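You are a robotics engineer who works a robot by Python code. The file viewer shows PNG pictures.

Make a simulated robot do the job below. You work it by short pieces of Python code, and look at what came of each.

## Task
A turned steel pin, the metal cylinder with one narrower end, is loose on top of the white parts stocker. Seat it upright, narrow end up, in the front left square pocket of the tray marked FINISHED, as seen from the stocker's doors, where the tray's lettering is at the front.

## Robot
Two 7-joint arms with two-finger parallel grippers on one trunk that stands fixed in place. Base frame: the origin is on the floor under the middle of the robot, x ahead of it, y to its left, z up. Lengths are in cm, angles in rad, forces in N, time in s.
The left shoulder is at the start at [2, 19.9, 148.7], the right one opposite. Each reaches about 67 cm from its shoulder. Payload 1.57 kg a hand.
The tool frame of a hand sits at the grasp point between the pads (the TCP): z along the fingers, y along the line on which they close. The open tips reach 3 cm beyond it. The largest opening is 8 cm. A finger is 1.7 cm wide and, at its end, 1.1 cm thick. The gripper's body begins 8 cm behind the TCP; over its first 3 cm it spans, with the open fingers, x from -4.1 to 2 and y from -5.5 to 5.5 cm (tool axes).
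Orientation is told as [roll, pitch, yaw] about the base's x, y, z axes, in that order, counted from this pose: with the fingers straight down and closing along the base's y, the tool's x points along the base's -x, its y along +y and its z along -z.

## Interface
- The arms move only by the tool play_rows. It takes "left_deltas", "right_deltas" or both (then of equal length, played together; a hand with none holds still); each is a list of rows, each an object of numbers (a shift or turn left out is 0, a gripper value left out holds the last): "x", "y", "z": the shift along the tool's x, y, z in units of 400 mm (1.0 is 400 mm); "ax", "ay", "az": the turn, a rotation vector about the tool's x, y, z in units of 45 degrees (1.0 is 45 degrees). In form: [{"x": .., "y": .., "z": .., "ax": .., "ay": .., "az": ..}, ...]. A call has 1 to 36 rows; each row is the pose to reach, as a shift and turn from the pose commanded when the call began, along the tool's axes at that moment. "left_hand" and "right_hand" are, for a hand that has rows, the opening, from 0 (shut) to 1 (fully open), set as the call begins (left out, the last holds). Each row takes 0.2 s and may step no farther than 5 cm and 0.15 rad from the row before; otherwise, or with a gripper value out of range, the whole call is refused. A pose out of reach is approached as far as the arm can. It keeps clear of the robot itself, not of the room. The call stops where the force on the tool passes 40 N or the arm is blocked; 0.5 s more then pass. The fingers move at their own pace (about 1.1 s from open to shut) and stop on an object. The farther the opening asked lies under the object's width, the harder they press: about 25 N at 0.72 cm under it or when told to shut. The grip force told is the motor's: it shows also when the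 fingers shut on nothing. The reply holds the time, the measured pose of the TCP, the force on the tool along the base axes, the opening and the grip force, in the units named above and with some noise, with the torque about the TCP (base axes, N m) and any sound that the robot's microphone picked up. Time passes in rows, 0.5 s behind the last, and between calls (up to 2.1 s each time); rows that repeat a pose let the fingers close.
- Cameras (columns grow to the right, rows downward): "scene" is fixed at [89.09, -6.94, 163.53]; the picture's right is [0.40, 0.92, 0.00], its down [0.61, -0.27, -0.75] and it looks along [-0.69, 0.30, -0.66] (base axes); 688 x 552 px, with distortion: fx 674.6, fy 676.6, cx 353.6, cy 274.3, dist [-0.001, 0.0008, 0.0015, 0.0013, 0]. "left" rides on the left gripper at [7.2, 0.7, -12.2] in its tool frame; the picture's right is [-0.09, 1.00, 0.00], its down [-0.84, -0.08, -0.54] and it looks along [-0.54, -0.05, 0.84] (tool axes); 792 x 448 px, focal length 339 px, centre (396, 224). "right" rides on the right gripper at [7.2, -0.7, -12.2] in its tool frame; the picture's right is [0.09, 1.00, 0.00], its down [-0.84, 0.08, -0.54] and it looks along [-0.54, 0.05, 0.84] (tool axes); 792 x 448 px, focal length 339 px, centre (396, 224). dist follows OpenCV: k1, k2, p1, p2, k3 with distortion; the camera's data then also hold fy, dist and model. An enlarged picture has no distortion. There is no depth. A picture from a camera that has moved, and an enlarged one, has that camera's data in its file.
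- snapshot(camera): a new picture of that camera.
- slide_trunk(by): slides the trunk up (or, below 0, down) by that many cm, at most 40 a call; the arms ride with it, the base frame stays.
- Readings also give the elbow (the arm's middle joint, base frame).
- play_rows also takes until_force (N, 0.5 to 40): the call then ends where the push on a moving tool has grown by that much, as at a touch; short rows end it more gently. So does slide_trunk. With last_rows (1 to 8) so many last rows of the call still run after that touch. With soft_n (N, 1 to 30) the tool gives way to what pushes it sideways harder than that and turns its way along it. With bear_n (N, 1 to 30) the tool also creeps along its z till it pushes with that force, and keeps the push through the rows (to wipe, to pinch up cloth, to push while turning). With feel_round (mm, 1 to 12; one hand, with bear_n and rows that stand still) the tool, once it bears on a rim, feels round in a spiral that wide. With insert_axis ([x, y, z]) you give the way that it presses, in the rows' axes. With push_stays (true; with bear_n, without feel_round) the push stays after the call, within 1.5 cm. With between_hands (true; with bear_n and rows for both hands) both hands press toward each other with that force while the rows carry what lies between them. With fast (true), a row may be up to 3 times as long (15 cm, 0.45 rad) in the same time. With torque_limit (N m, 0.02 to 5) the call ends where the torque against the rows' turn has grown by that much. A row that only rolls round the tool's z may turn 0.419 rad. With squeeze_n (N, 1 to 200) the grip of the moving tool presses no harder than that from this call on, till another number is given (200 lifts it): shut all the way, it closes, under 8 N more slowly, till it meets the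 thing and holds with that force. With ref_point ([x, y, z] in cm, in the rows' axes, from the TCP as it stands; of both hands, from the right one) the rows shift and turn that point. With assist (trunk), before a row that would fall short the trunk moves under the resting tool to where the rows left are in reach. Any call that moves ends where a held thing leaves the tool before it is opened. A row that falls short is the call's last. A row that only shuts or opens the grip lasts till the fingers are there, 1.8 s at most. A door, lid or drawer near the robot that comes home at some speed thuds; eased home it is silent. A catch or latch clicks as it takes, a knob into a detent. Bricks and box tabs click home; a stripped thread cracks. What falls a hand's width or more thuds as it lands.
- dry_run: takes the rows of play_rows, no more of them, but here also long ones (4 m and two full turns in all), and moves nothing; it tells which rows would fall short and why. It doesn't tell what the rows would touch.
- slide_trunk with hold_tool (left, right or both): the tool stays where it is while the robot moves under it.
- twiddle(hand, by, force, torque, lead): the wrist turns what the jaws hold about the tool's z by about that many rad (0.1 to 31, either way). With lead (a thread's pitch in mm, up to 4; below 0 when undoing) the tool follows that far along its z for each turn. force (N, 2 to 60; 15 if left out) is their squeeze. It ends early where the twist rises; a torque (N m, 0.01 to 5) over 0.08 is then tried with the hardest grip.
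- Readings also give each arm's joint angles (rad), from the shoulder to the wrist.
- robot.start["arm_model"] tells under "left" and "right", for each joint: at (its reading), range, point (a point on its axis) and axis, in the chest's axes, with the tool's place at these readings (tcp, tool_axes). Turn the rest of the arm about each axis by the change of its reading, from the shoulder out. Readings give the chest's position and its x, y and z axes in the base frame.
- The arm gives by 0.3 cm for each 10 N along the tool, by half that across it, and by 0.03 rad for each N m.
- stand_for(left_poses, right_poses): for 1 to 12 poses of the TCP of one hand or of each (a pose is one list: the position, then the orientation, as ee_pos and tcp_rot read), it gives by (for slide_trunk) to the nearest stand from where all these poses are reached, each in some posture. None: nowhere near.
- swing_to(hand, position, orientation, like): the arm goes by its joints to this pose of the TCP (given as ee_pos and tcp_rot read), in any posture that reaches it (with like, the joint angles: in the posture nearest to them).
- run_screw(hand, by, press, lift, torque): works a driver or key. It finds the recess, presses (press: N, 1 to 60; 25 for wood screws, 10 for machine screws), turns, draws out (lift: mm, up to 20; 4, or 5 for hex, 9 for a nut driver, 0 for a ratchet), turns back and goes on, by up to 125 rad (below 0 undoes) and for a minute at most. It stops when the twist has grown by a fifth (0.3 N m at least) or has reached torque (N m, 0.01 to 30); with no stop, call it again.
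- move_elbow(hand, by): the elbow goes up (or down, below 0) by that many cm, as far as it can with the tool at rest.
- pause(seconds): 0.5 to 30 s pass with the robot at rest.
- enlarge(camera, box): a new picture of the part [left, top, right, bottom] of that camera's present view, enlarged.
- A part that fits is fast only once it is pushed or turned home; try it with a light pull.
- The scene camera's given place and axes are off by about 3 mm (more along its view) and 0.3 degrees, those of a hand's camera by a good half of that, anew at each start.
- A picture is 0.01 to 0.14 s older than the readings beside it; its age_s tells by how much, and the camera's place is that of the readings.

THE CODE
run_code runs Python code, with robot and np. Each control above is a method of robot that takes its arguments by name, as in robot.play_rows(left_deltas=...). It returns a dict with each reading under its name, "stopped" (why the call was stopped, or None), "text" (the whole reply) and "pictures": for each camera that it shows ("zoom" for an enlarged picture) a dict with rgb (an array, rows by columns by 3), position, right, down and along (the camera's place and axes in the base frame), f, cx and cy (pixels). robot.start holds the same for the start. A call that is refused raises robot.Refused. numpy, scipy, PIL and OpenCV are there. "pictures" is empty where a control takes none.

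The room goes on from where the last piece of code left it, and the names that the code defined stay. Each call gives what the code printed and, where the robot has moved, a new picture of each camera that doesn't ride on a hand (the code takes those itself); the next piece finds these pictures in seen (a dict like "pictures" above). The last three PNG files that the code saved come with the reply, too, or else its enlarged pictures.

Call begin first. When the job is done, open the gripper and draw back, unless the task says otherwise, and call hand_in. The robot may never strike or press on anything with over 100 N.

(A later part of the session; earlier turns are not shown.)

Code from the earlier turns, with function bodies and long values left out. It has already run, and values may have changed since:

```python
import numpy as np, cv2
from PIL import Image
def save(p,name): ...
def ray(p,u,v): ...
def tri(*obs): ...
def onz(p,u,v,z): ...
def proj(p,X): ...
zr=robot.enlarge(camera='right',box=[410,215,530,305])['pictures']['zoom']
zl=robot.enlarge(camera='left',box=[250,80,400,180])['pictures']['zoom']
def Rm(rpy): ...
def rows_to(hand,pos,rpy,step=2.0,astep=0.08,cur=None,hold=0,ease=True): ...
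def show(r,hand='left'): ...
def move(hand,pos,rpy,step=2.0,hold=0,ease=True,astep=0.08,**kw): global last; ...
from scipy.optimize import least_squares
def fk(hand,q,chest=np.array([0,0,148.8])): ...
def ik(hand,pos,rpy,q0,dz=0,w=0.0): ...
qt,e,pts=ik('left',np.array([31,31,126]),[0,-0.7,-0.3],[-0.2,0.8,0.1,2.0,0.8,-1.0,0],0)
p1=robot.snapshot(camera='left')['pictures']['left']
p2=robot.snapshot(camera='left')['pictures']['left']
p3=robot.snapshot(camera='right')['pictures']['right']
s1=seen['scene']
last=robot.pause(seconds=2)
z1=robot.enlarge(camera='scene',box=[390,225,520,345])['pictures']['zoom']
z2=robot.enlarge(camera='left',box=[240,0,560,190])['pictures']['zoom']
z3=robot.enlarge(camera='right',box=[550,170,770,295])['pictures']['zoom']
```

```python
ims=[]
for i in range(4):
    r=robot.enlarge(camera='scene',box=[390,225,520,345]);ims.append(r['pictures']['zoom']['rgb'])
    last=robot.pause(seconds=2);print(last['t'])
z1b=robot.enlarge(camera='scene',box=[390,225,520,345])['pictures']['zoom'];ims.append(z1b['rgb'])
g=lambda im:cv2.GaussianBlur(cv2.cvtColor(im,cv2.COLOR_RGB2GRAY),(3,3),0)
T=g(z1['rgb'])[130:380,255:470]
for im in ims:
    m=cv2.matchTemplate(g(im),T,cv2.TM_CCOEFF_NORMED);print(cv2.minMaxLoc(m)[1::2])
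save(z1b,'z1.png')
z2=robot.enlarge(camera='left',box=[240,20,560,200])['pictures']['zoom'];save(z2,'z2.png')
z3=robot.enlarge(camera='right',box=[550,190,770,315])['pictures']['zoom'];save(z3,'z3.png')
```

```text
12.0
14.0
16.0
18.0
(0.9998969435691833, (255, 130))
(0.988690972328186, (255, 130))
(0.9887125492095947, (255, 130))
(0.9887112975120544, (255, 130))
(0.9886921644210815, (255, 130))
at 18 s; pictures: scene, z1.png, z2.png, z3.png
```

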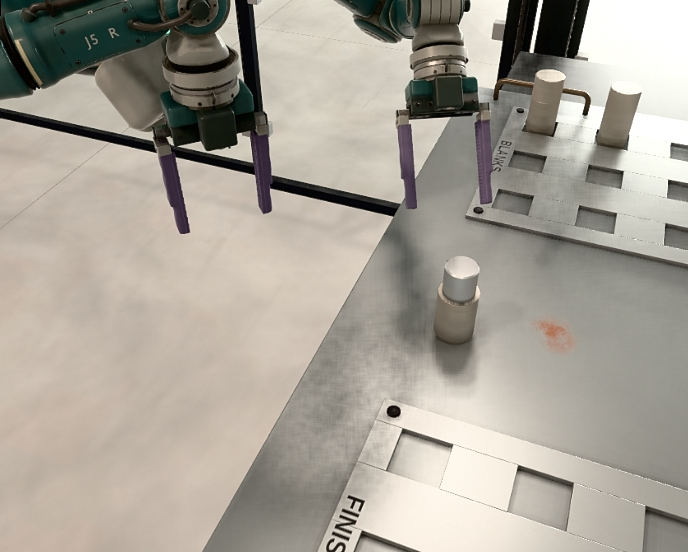

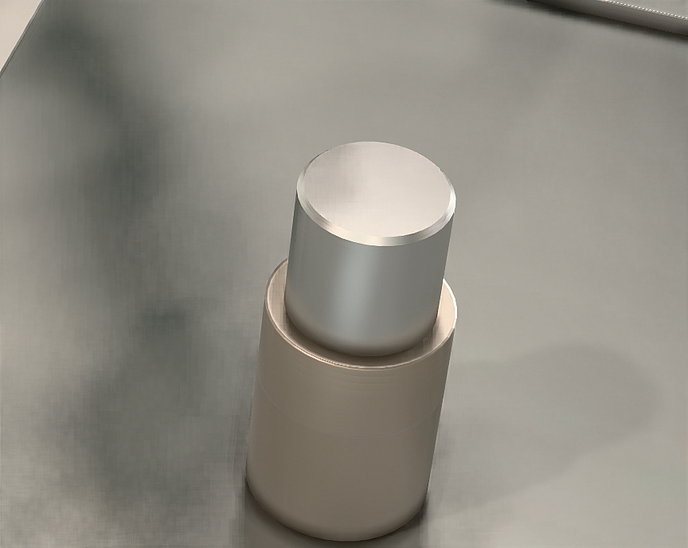

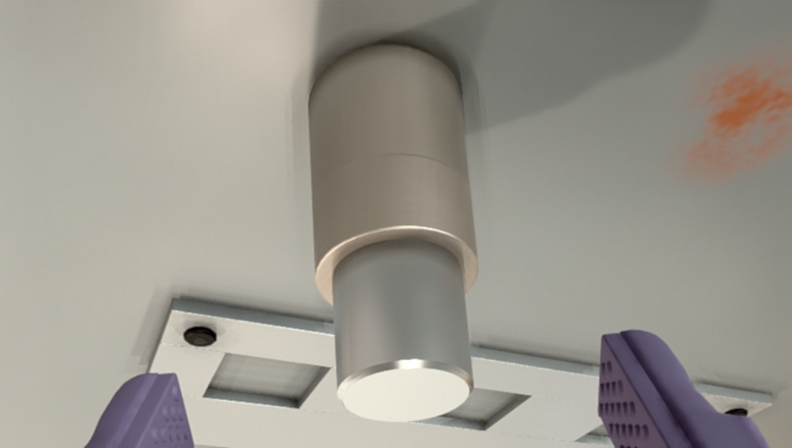

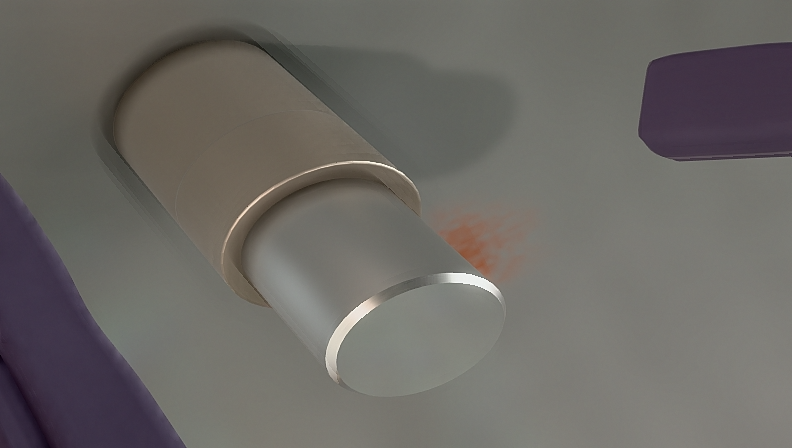

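```python
pin,e=tri((z1b,376.5,189),(z2,405,394),(z3,419,338));print(pin,e)
print(onz(z1b,376.5,189,112.3),onz(z3,419,338,112.3))
print(last['left_joint angles'],last['chest position'])
for tgt,yaw in (([pin[0],pin[1],107.3],-0.2),([55.2,15.55,111],-0.2),([55.2,15.55,107.3],-0.2)):
    print(tgt,robot.dry_run(left_deltas=rows_to('left',tgt,[0,-0.7,yaw]))['text'])
```

```text
[ 39.94  28.52 112.38] [0.14, 0.14, 0.17]
[ 39.8   28.45 112.3 ] [ 40.22  28.81 112.3 ]
[-0.443, 0.834, 0.553, 2.33, 1.068, -1.292, -0.014] [-0.05, 0.11, 140.72]
[np.float64(39.94), np.float64(28.52), 107.3] every row is in reach
[55.2, 15.55, 111] every row is in reach
[55.2, 15.55, 107.3] every row is in reach
at 18 s; pictures: scene
```

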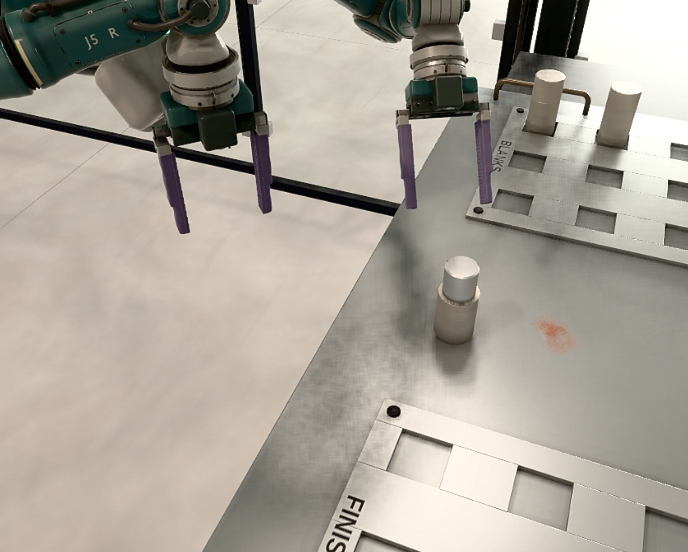

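```python
last=robot.slide_trunk(by=-4);show(last)
last=robot.pause(seconds=0.5)
ori=[0,-0.7,-0.2];zd=Rm(ori)[:,2]
G=np.array([39.92,28.5,107.2])
print(robot.dry_run(left_deltas=rows_to('left',G-7*zd,ori))['text'])
move('left',G-7*zd,ori,step=1.5,hold=2)
p2=robot.snapshot(camera='left')['pictures']['left'];save(p2,'l.png')
p3=robot.snapshot(camera='right')['pictures']['right'];save(p3,'r.png')
z1=robot.enlarge(camera='scene',box=[380,190,540,350])['pictures']['zoom'];save(z1,'z1.png')
```

```text
t | 19.0 | stopped | None | ee_pos=[30.94, 30.9, 114.05] | tcp_rot=[0.0, -0.701, -0.297] | contact_force=[-0.4, 0.5, -0.1] | wrist_torque=[0.0, -0.04, -0.04] | grip_width=8.0 | finger_force=0.0 | elbow=[-2.75, 38.35, 122.37]
   stops so far: 1
every row is in reach
t | 21.2 | stopped | None | ee_pos=[35.66, 29.43, 112.58] | tcp_rot=[-0.001, -0.698, -0.203] | contact_force=[0.3, 0.0, 0.6] | wrist_torque=[0.01, -0.02, -0.02] | grip_width=8.0 | finger_force=0.0 | elbow=[2.48, 38.18, 121.39]
   left joints allow a turn about the tool's z of: [3.665, -4.014]
   stops so far: 1
at 21 s; pictures: scene, l.png, r.png, z1.png
```

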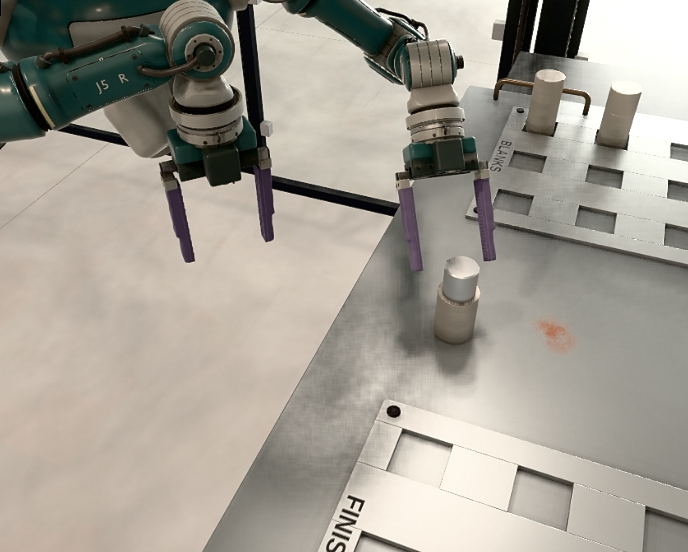

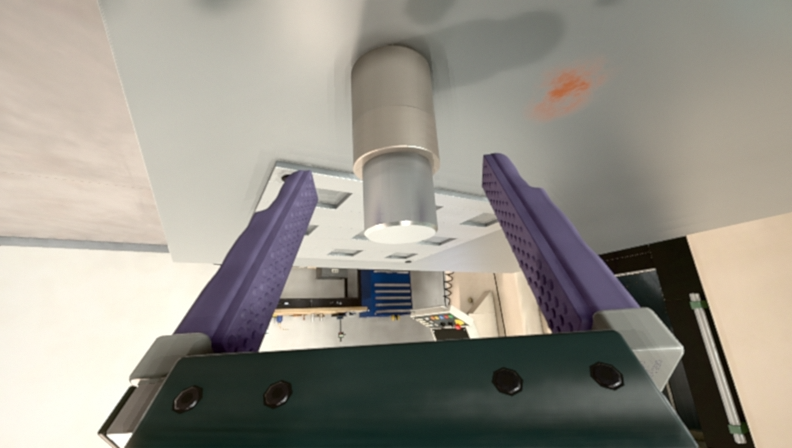

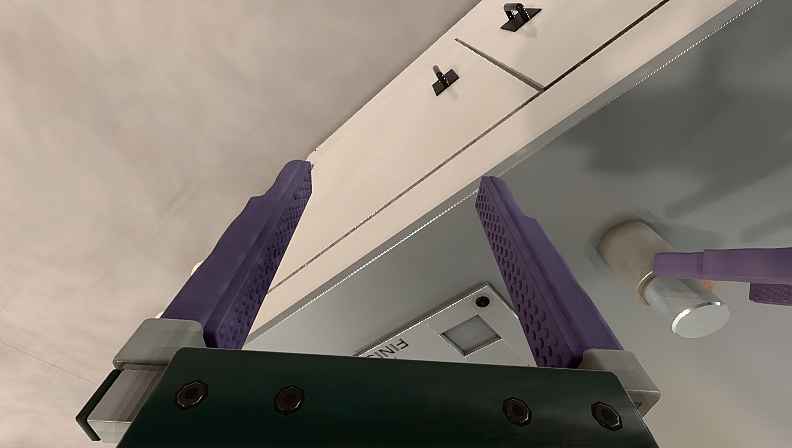

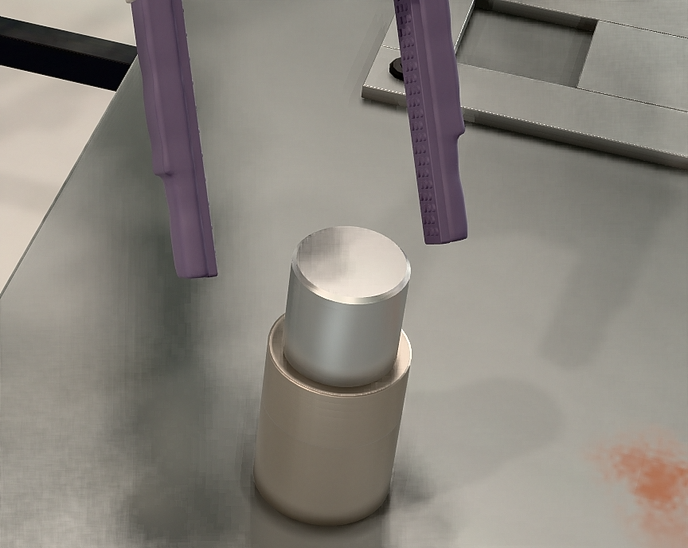

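```python
print('top',tri((z1,351,262),(p2,400.5,233),(p3,701,321)))
def overlay(p,c,name,zb=102.05,extra=()):
    im=p['rgb'].copy()
    for r,h in ((2.5,0),(2.5,6.5),(2.0,10.3)):
        for a in np.linspace(0,2*np.pi,48,endpoint=False):
            u=proj(p,[c[0]+r*np.cos(a),c[1]+r*np.sin(a),zb+h]);cv2.circle(im,(int(round(u[0])),int(round(u[1]))),1,(255,0,0),-1)
    for X in extra:
        u=proj(p,X);cv2.circle(im,(int(round(u[0])),int(round(u[1]))),2,(0,200,0),-1)
    Image.fromarray(im).save(name)
G=np.array([39.92,28.5,107.1])
print(robot.dry_run(left_deltas=rows_to('left',G,ori))['text'])
move('left',G,ori,step=1.0,hold=2,until_force=5)
p2=robot.snapshot(camera='left')['pictures']['left'];overlay(p2,G,'l.png')
p3=robot.enlarge(camera='right',box=[550,200,790,360])['pictures']['zoom'];overlay(p3,G,'r.png',extra=[last['left_ee_pos']])
z1=robot.enlarge(camera='scene',box=[380,210,540,370])['pictures']['zoom'];overlay(z1,G,'z1.png')
```

```text
top (array([ 39.98,  28.44, 112.39]), [0.11, 0.17, 0.17])
every row is in reach
t | 24.9 | stopped | None | ee_pos=[39.68, 28.51, 107.01] | tcp_rot=[0.0, -0.7, -0.197] | contact_force=[0.3, 0.1, 0.3] | wrist_torque=[0.02, 0.03, -0.01] | grip_width=8.0 | finger_force=0.1 | elbow=[5.3, 35.75, 119.1]
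   left joints allow a turn about the tool's z of: [3.84, -3.316]
   stops so far: 1
at 25 s; pictures: scene, l.png, r.png, z1.png
```

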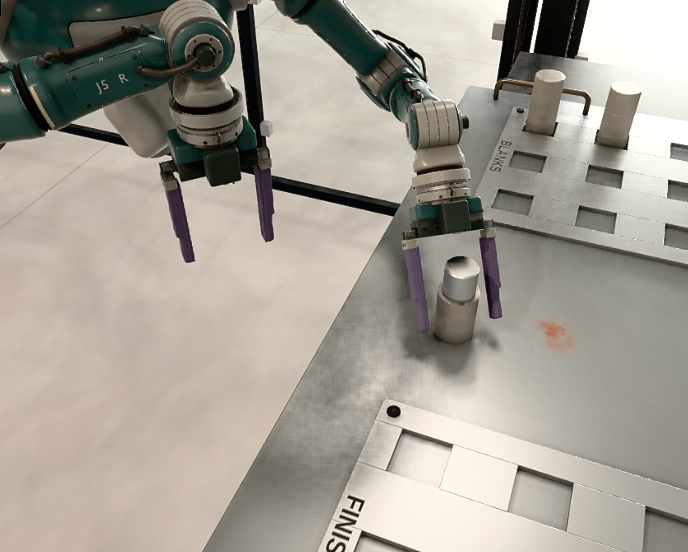

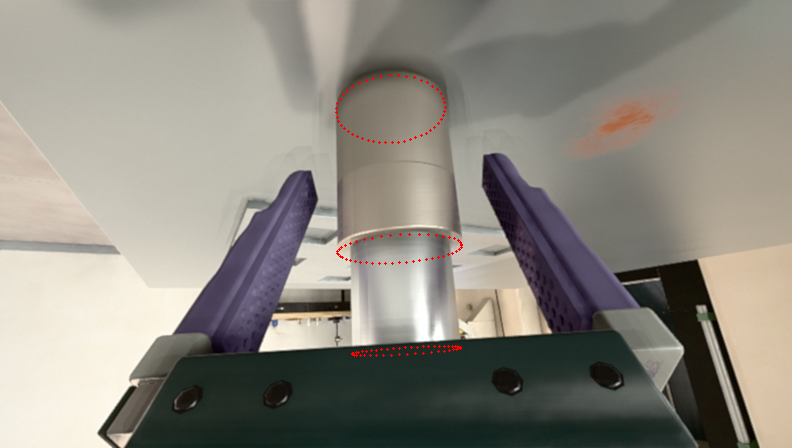

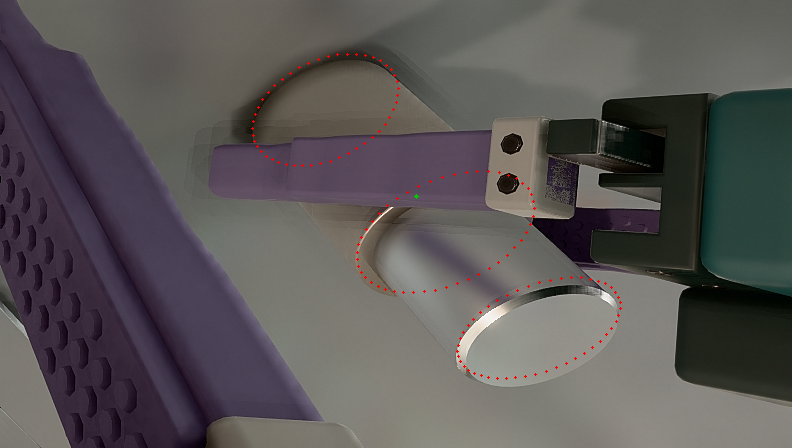

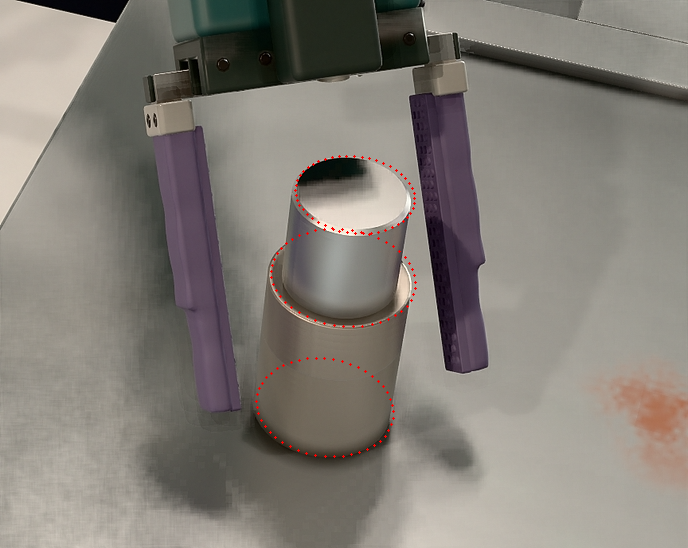

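```python
def avg(n=4,hand='left'):
    global last
    rs=[robot.pause(seconds=0.5) for _ in range(n)];last=dict(rs[-1])
    for h in('left','right'):
        for k in('ee_pos','tcp_rot','contact_force','wrist_torque'):
            last[h+'_'+k]=np.mean([r[h+'_'+k] for r in rs],0).round(4).tolist()
    print('avg',*[f"{k}={last[hand+'_'+k]}" for k in('ee_pos','tcp_rot','contact_force','wrist_torque','grip_width','finger_force')])
    return last
def shift(hand,dw,step=0.5,hold=0,ease=True,**kw):
    return move(hand,np.array(last[hand+'_ee_pos'])+dw,None,step=step,hold=hold,ease=ease,**kw)
avg()
d=G-np.array(last['left_ee_pos']);print(d)
if np.linalg.norm(d)>0.15: shift('left',d,hold=1)
last=robot.play_rows(left_deltas=[{}]*9,left_hand=0.0);show(last)
g0=avg()
pg0=robot.snapshot(camera='left')['pictures']['left'];save(pg0,'l0.png')
zg0=robot.enlarge(camera='scene',box=[380,210,540,370])['pictures']['zoom']
if 4.5<last['left_grip_width']<5.2:
    shift('left',[0,0,1.8],step=0.4,hold=2);avg()
pg1=robot.snapshot(camera='left')['pictures']['left'];save(pg1,'l.png')
z1=robot.enlarge(camera='scene',box=[380,210,540,370])['pictures']['zoom'];save(z1,'z1.png')
```

```text
avg ee_pos=[39.66, 28.5075, 107.005] tcp_rot=[0.0, -0.7, -0.197] contact_force=[0.125, 0.5, 0.35] wrist_torque=[0.0025, -0.0125, -0.0125] grip_width=8.0 finger_force=0.2
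[ 0.26 -0.01  0.09]
t | 27.7 | stopped | None | ee_pos=[40.08, 28.67, 107.16] | tcp_rot=[0.0, -0.7, -0.197] | contact_force=[-0.3, 0.1, -0.2] | wrist_torque=[-0.02, 0.03, -0.04] | grip_width=8.0 | finger_force=0.0 | elbow=[5.17, 35.91, 119.08]
   left joints allow a turn about the tool's z of: [3.665, -3.316]
   stops so far: 1
t | 30.3 | stopped | None | ee_pos=[40.07, 28.41, 107.21] | tcp_rot=[-0.002, -0.7, -0.197] | contact_force=[-1.1, -2.4, 0.4] | wrist_torque=[-0.19, -0.06, -0.05] | grip_width=4.98 | finger_force=24.9 | elbow=[5.17, 35.91, 119.08]
   left joints allow a turn about the tool's z of: [3.665, -3.316]
   stops so far: 1
avg ee_pos=[40.07, 28.41, 107.21] tcp_rot=[-0.002, -0.7, -0.197] contact_force=[-1.075, -1.7, 0.55] wrist_torque=[-0.2425, 0.0725, 0.005] grip_width=4.98 finger_force=25.0
t | 35.1 | stopped | None | ee_pos=[40.02, 28.62, 108.92] | tcp_rot=[0.006, -0.701, -0.201] | contact_force=[0.4, 0.3, -14.0] | wrist_torque=[-0.01, 0.0, 0.02] | grip_width=4.98 | finger_force=25.0 | elbow=[5.74, 36.15, 119.61]
   left joints allow a turn about the tool's z of: [3.665, -3.491]
   stops so far: 1
avg ee_pos=[40.0325, 28.6225, 108.925] tcp_rot=[0.006, -0.701, -0.201] contact_force=[0.25, -0.075, -13.9] wrist_torque=[0.005, -0.025, 0.0075] grip_width=4.98 finger_force=25.3
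at 37 s; pictures: scene, l0.png, l.png, z1.png
```

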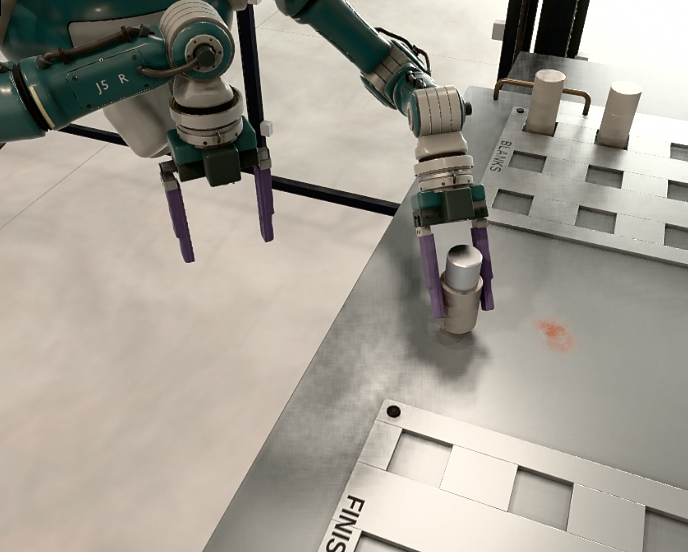

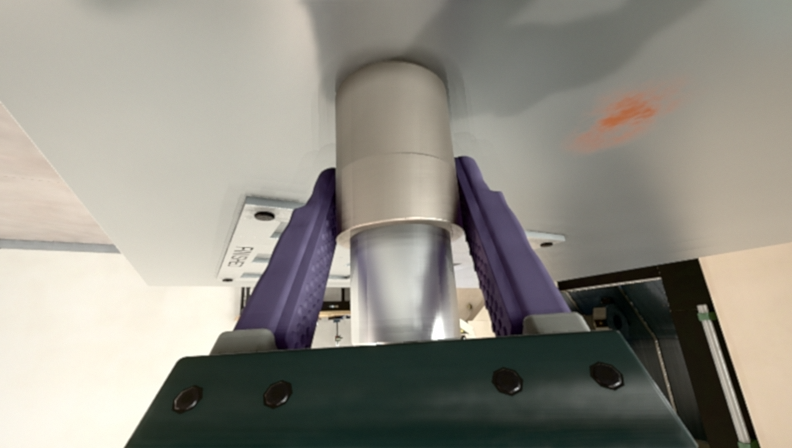

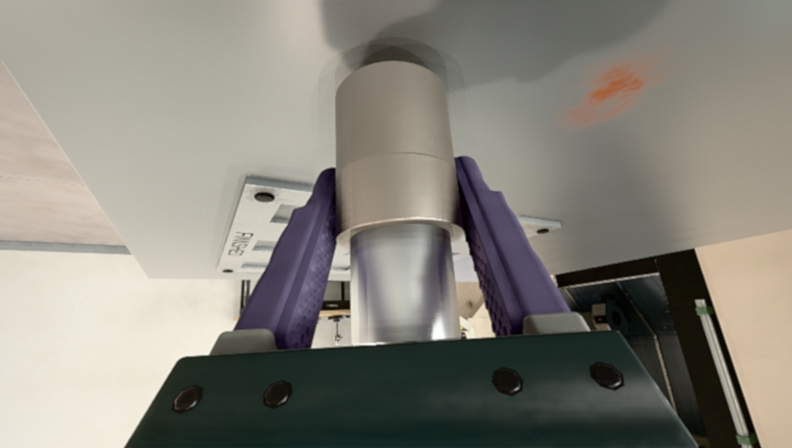

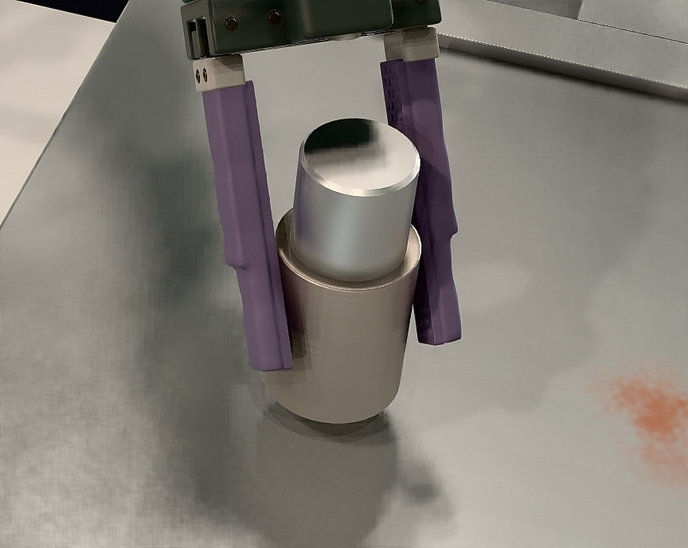

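```python
move('left',[40.05,28.5,111.2],ori,step=0.6,hold=1)
T=[55.25,15.55,111.0]
dr=robot.dry_run(left_deltas=rows_to('left',T,ori,step=1.2))['text'];print(dr)
if 'every row' in dr:
    move('left',T,ori,step=1.2,hold=2);avg(2)
print(last['left_joint angles'],last['chest position'])
pg2=robot.snapshot(camera='left')['pictures']['left'];save(pg2,'l.png')
p3=robot.snapshot(camera='right')['pictures']['right'];save(p3,'r.png')
z1=robot.enlarge(camera='scene',box=[320,320,540,510])['pictures']['zoom'];save(z1,'z1.png')
```

```text
t | 38.6 | stopped | None | ee_pos=[40.06, 28.44, 111.18] | tcp_rot=[-0.004, -0.695, -0.193] | contact_force=[-0.4, -0.3, -13.5] | wrist_torque=[-0.01, -0.01, 0.0] | grip_width=4.98 | finger_force=25.1 | elbow=[6.75, 36.94, 120.32]
   left joints allow a turn about the tool's z of: [3.665, -3.84]
   stops so far: 1
every row is in reach
t | 45.3 | stopped | None | ee_pos=[55.19, 15.37, 111.16] | tcp_rot=[0.002, -0.704, -0.207] | contact_force=[0.5, -0.4, -12.5] | wrist_torque=[0.01, -0.02, -0.01] | grip_width=4.98 | finger_force=25.5 | elbow=[21.06, 24.35, 123.2]
   left joints allow a turn about the tool's z of: [3.665, -3.491]
   stops so far: 1
avg ee_pos=[55.19, 15.37, 111.155] tcp_rot=[0.003, -0.704, -0.207] contact_force=[0.0, 0.1, -13.8] wrist_torque=[0.03, -0.025, 0.005] grip_width=4.98 finger_force=24.7
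[0.841, 0.236, -0.482, 1.169, 0.429, -1.166, 0.145] [-0.01, -0.06, 136.95]
at 46 s; pictures: scene, l.png, r.png, z1.png
```

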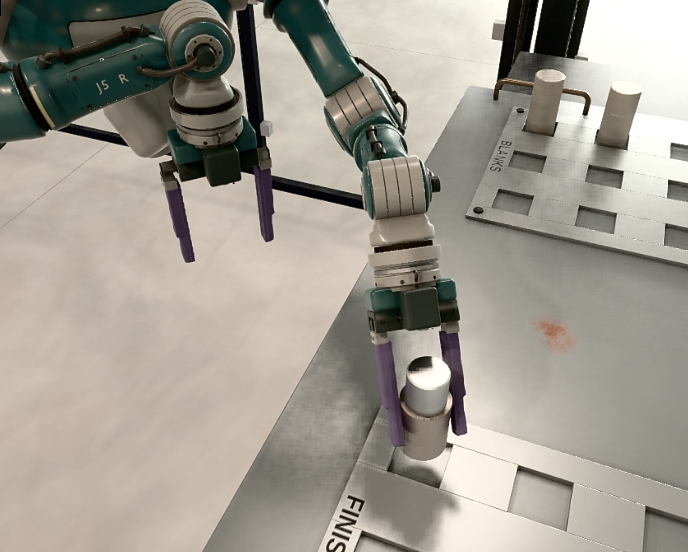

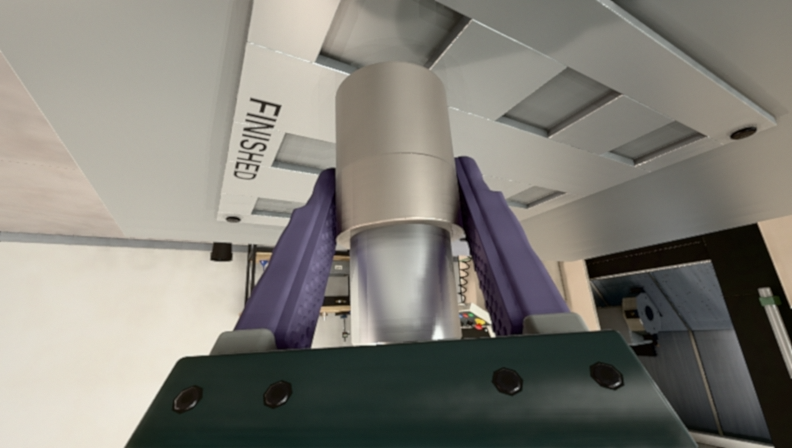

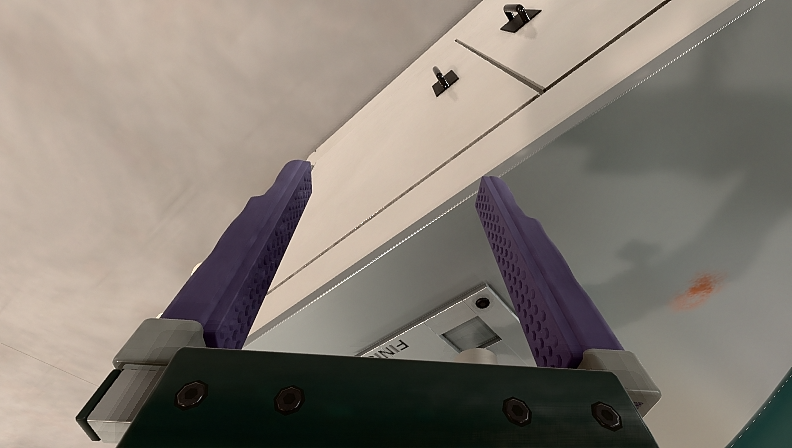

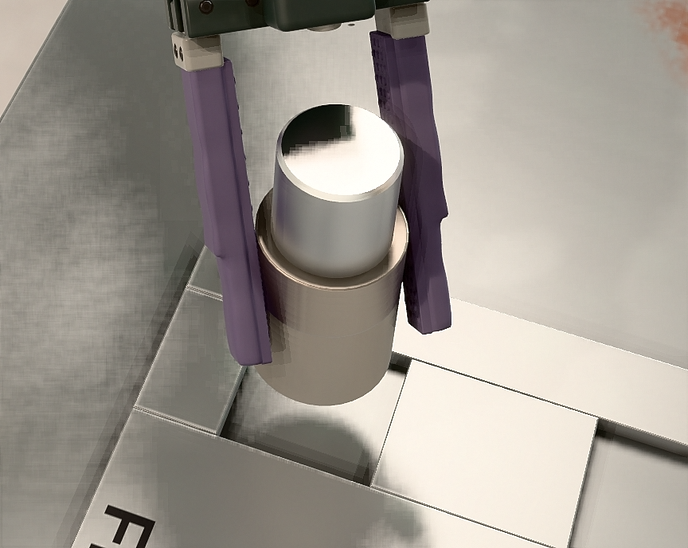

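```python
move('left',[55.25,15.55,108.55],ori,step=0.6,hold=2,until_force=5);avg(2)
def looks():
    global zl,zr,zc
    zl=robot.enlarge(camera='left',box=[270,0,520,141])['pictures']['zoom'];save(zl,'l.png')
    zr=robot.enlarge(camera='right',box=[415,295,535,375])['pictures']['zoom'];save(zr,'r.png')
    zc=robot.enlarge(camera='scene',box=[350,375,500,505])['pictures']['zoom'];save(zc,'z1.png')
looks()
```

```text
t | 48.3 | stopped | None | ee_pos=[55.12, 15.63, 108.55] | tcp_rot=[0.003, -0.699, -0.2] | contact_force=[-0.6, 0.0, -14.0] | wrist_torque=[0.04, 0.02, -0.01] | grip_width=4.98 | finger_force=25.1 | elbow=[20.99, 23.83, 122.41]
   left joints allow a turn about the tool's z of: [3.665, -3.491]
   stops so far: 1
avg ee_pos=[55.21, 15.655, 108.525] tcp_rot=[0.001, -0.7, -0.2] contact_force=[-0.25, -0.6, -13.85] wrist_torque=[0.005, 0.0, -0.015] grip_width=4.98 finger_force=25.2
at 49 s; pictures: scene, l.png, r.png, z1.png
```

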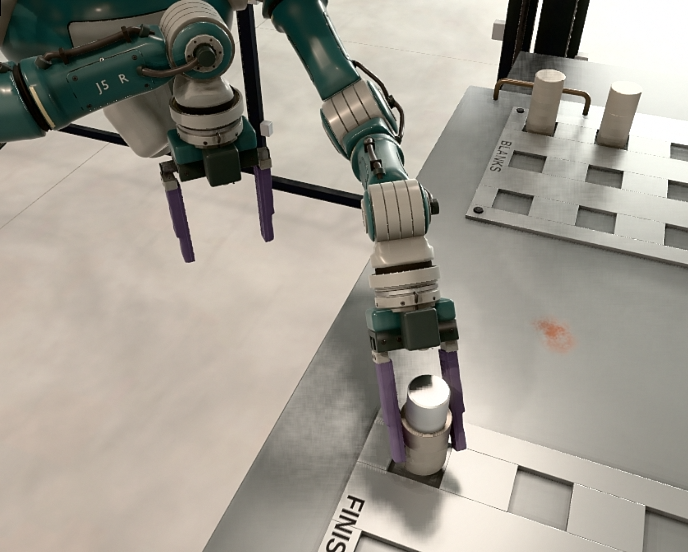

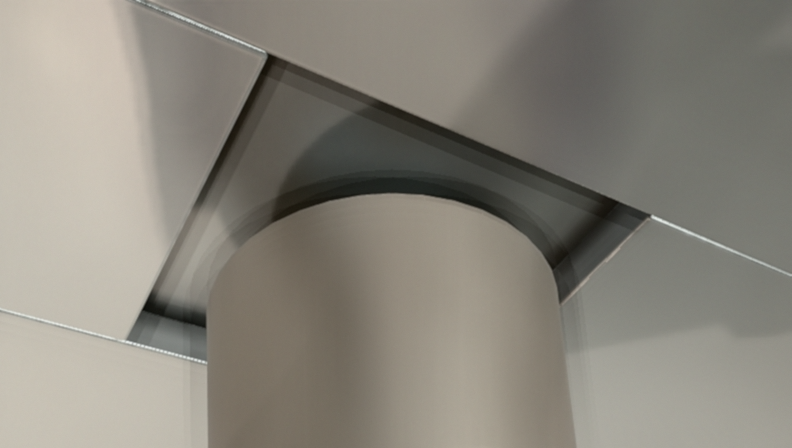

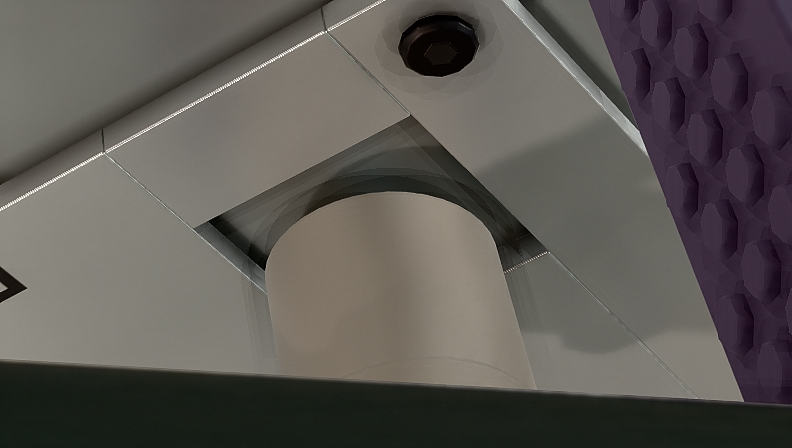

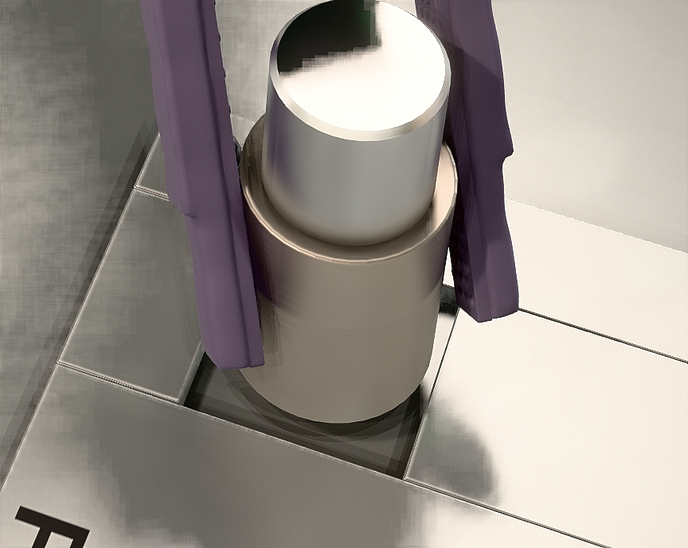

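```python
zt=102.85
def cen(p,a,b): return (onz(p,*a,zt)+onz(p,*b,zt))/2
views={'l':(zl,cen(zl,(650,215),(126,341)),[(209,300),(222,270),(250,240),(300,210),(350,196),(395,193),(450,200),(500,220),(535,247),(553,272)]),
'r':(zr,cen(zr,(549,252),(195,229)),[(267,262),(280,235),(310,212),(350,196),(395,191),(440,199),(475,217),(494,240)]),
's':(zc,cen(zc,(459,308),(181,403)),[(241,372),(262,397),(295,416),(335,423),(375,417),(405,400),(424,375)])}
for k,(p,c,pts) in views.items():
    print(k,'pocket centre',c)
print('diag',np.linalg.norm(onz(zl,650,215,zt)-onz(zl,126,341,zt)),np.linalg.norm(onz(zr,549,252,zt)-onz(zr,195,229,zt)))
for h in (0.3,0.5,0.7):
    out=[]
    for k,(p,c,pts) in views.items():
        X=np.array([onz(p,u,v,zt+h)[:2] for u,v in pts])
        s=least_squares(lambda x:np.linalg.norm(X-x,axis=1)-2.49,c[:2])
        out.append((k,(s.x-c[:2]).round(2),round(float(np.std(s.fun)),2)))
    print(h,out)
```

```text
l pocket centre [ 54.74  15.7  102.85]
r pocket centre [ 55.19  15.62 102.85]
s pocket centre [ 55.38  15.33 102.85]
diag 7.722002208018749 7.880915517265328
0.3 [('l', array([ 0.53, -0.01]), 0.01), ('r', array([0.5, 0.2]), 0.02), ('s', array([-0.29,  0.34]), 0.01)]
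0.5 [('l', array([0.34, 0.03]), 0.02), ('r', array([0.28, 0.11]), 0.02), ('s', array([-0.18,  0.27]), 0.01)]
0.7 [('l', array([0.14, 0.08]), 0.03), ('r', array([0.05, 0.02]), 0.02), ('s', array([-0.08,  0.2 ]), 0.01)]
at 49 s; pictures: none, as the robot has not moved
```

```python
shift('left',[0,-0.08,-2.1],step=0.12,ease=False,until_force=7);avg(2)
looks()
```

```text
t | 53.0 | stopped | stopped in row 16 (left hand): the force on the tool changed by as much as was asked; the commanded pose now lies on the row's line, as far along as the tool got | ee_pos=[55.24, 15.54, 107.27] | tcp_rot=[-0.001, -0.698, -0.198] | contact_force=[0.4, -0.6, -12.5] | wrist_torque=[0.01, -0.06, 0.03] | grip_width=4.98 | finger_force=24.8 | elbow=[20.78, 23.62, 122.19]
   left joints allow a turn about the tool's z of: [3.665, -3.491]
   stops so far: 1
   stopped in row 16 (left hand): the force on the tool changed by as much as was asked; the commanded pose now lies on the row's line, as far along as the tool got
avg ee_pos=[55.245, 15.54, 107.27] tcp_rot=[-0.001, -0.698, -0.198] contact_force=[-0.05, 0.2, -13.05] wrist_torque=[0.0, -0.05, 0.0] grip_width=4.98 finger_force=24.9
at 54 s; pictures: scene, l.png, r.png, z1.png
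```

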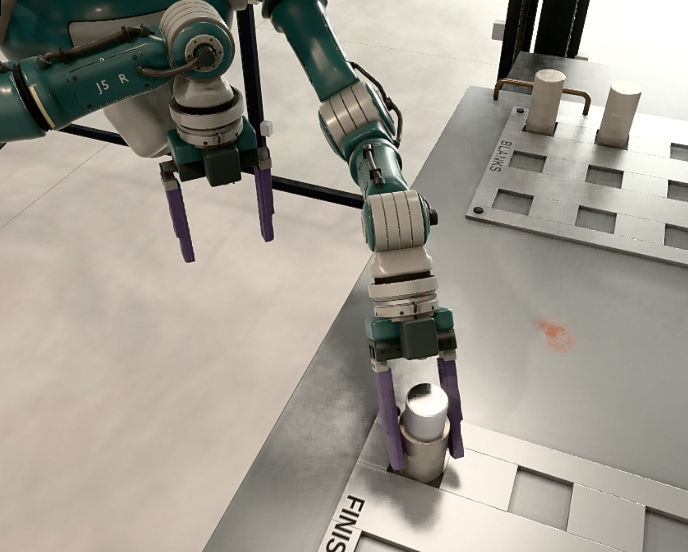

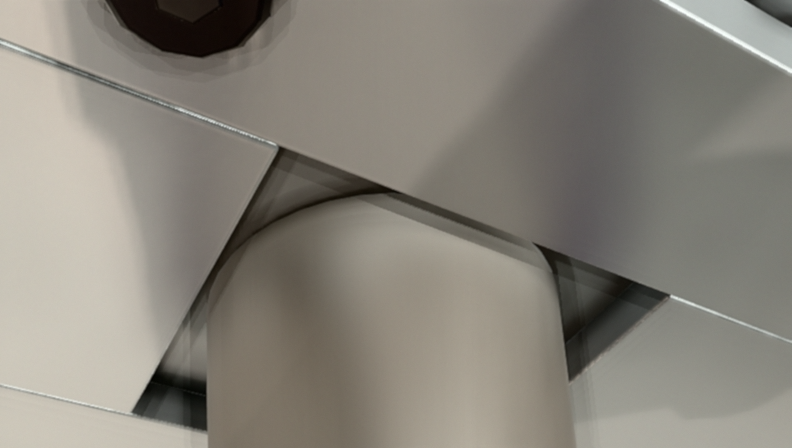

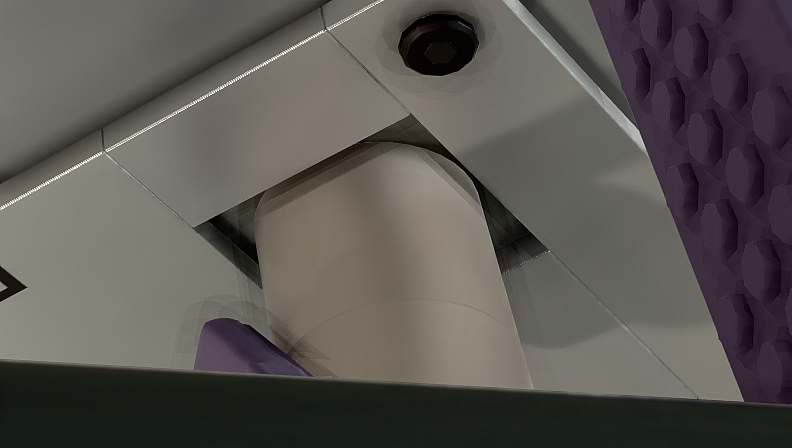

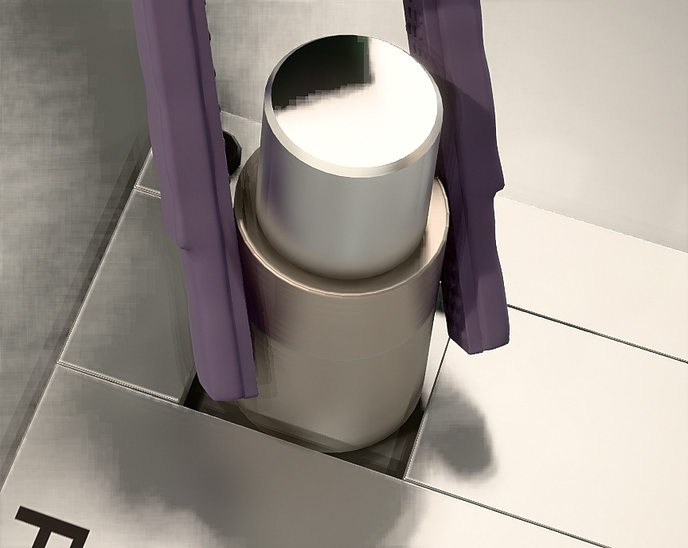

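```python
for i in range(3):
    if last['left_contact_force'][2]>-5: break
    shift('left',[0,0,-0.15],step=0.08,ease=False,hold=2);avg(1)
last=robot.play_rows(left_deltas=[{}]*7,left_hand=1.0);show(last)
looks()
```

```text
t | 54.9 | stopped | None | ee_pos=[55.26, 15.54, 107.24] | tcp_rot=[-0.002, -0.701, -0.197] | contact_force=[0.7, 0.3, -7.8] | wrist_torque=[0.03, -0.06, 0.03] | grip_width=4.98 | finger_force=25.1 | elbow=[20.78, 23.62, 122.19]
   left joints allow a turn about the tool's z of: [3.665, -3.491]
   stops so far: 1
avg ee_pos=[55.26, 15.53, 107.24] tcp_rot=[-0.002, -0.701, -0.197] contact_force=[-0.6, 1.2, -7.3] wrist_torque=[-0.04, -0.04, 0.0] grip_width=4.98 finger_force=24.9
t | 56.3 | stopped | None | ee_pos=[55.25, 15.53, 107.24] | tcp_rot=[-0.002, -0.701, -0.197] | contact_force=[-0.9, -1.7, -3.8] | wrist_torque=[0.04, 0.02, 0.0] | grip_width=4.98 | finger_force=24.8 | elbow=[20.78, 23.62, 122.19]
   left joints allow a turn about the tool's z of: [3.665, -3.491]
   stops so far: 1
avg ee_pos=[55.26, 15.54, 107.24] tcp_rot=[-0.002, -0.701, -0.197] contact_force=[-1.7, -2.6, -2.9] wrist_torque=[-0.04, -0.14, 0.01] grip_width=4.98 finger_force=25.1
t | 61.1 | stopped | None | ee_pos=[55.04, 15.72, 107.07] | tcp_rot=[-0.002, -0.7, -0.198] | contact_force=[0.4, -0.4, -0.1] | wrist_torque=[0.01, -0.02, 0.01] | grip_width=7.97 | finger_force=0.0 | elbow=[20.26, 24.03, 121.99]
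   left joints allow a turn about the tool's z of: [4.189, -3.316]
   stops so far: 1
at 61 s; pictures: scene, l.png, r.png, z1.png
```

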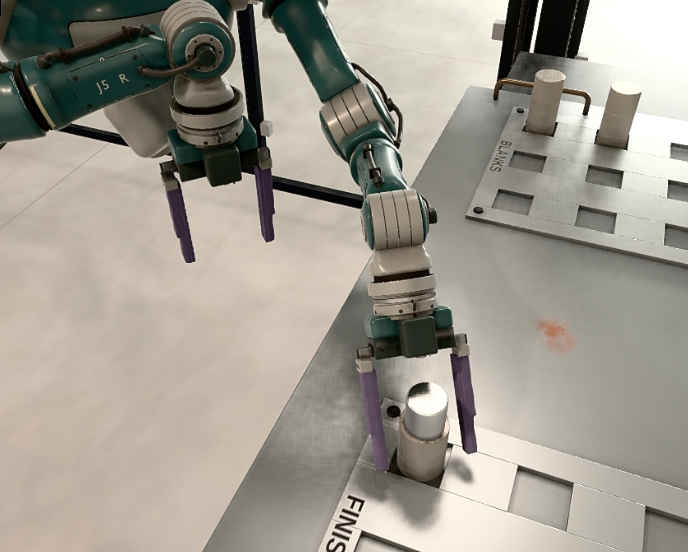

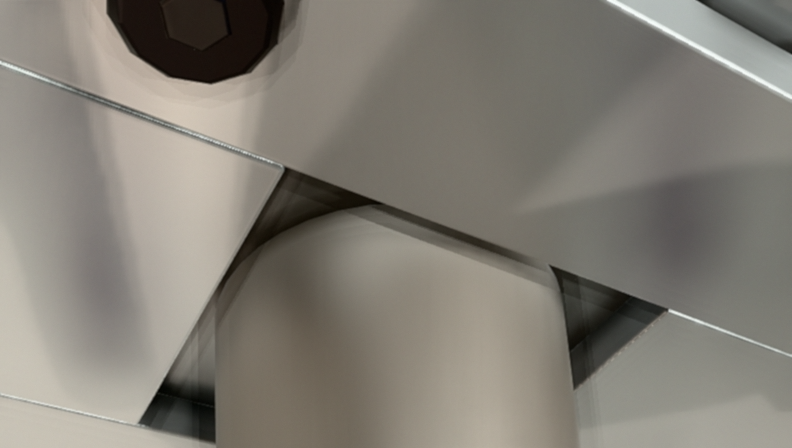

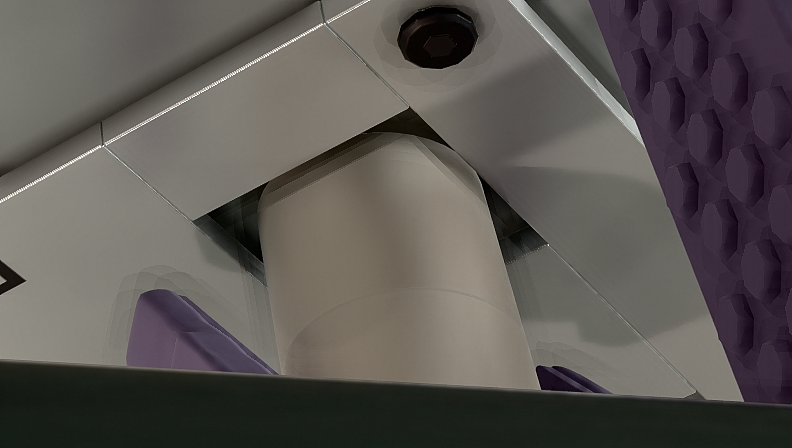

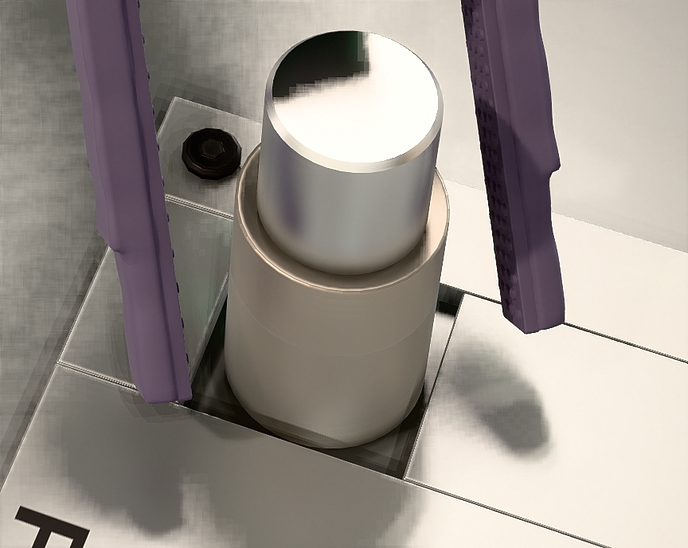

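```python
T=np.array(last['left_ee_pos'])-13*zd
dr=robot.dry_run(left_deltas=rows_to('left',T,ori,step=1.5))['text'];print(dr)
if 'every row' in dr:
    move('left',T,ori,step=1.5,hold=1)
    T=[40,25,121]
    dr=robot.dry_run(left_deltas=rows_to('left',T,ori,step=2))['text'];print(dr)
    if 'every row' in dr: move('left',T,ori,step=2,hold=1)
last=robot.pause(seconds=3)
pf=robot.snapshot(camera='left')['pictures']['left'];save(pf,'l.png')
zl=robot.enlarge(camera='left',box=[200,30,460,200])['pictures']['zoom'];save(zl,'l2.png')
zc=robot.enlarge(camera='scene',box=[350,375,500,505])['pictures']['zoom'];save(zc,'z1.png')
```

```text
every row is in reach
t | 64.3 | stopped | None | ee_pos=[46.94, 17.27, 116.65] | tcp_rot=[-0.002, -0.7, -0.198] | contact_force=[-0.2, 0.6, 0.1] | wrist_torque=[0.02, -0.02, 0.01] | grip_width=7.97 | finger_force=0.2 | elbow=[17.31, 28.73, 120.94]
   left joints allow a turn about the tool's z of: [3.84, -2.443]
   stops so far: 1
every row is in reach
t | 66.4 | stopped | None | ee_pos=[40.22, 25.0, 121.17] | tcp_rot=[-0.002, -0.7, -0.198] | contact_force=[-0.2, 0.1, 0.2] | wrist_torque=[0.0, 0.0, 0.0] | grip_width=7.97 | finger_force=0.0 | elbow=[12.96, 34.98, 121.64]
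   left joints allow a turn about the tool's z of: [3.665, -2.967]
   stops so far: 1
at 69 s; pictures: scene, l.png, l2.png, z1.png
```

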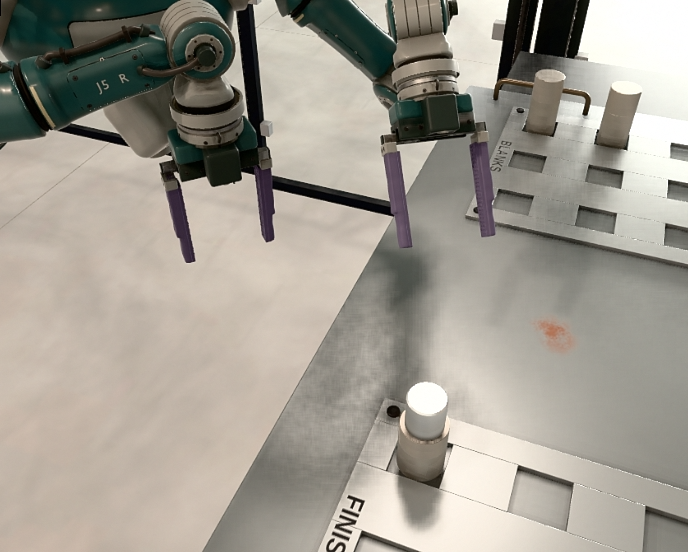

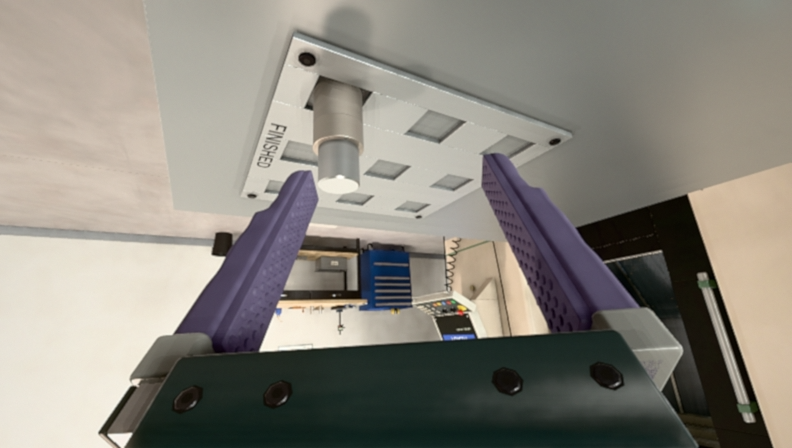

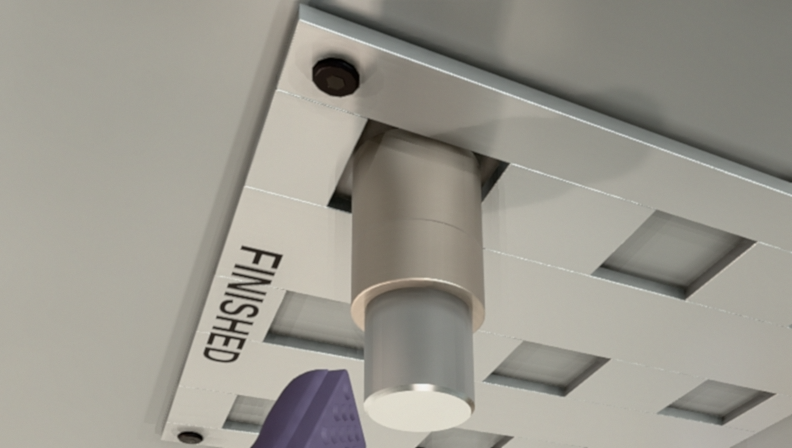

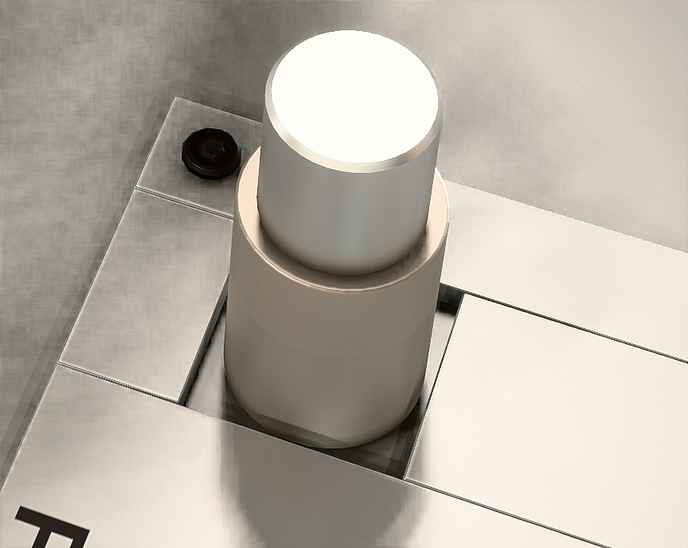

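```python
print(tri((zc,354,96),(zl,418.5,411)))
```

```text
(array([ 55.03,  15.62, 112.38]), [0.01, 0.01])
at 69 s; pictures: none, as the robot has not moved
```

Request:
hand_in()

```text
Handed in.
```

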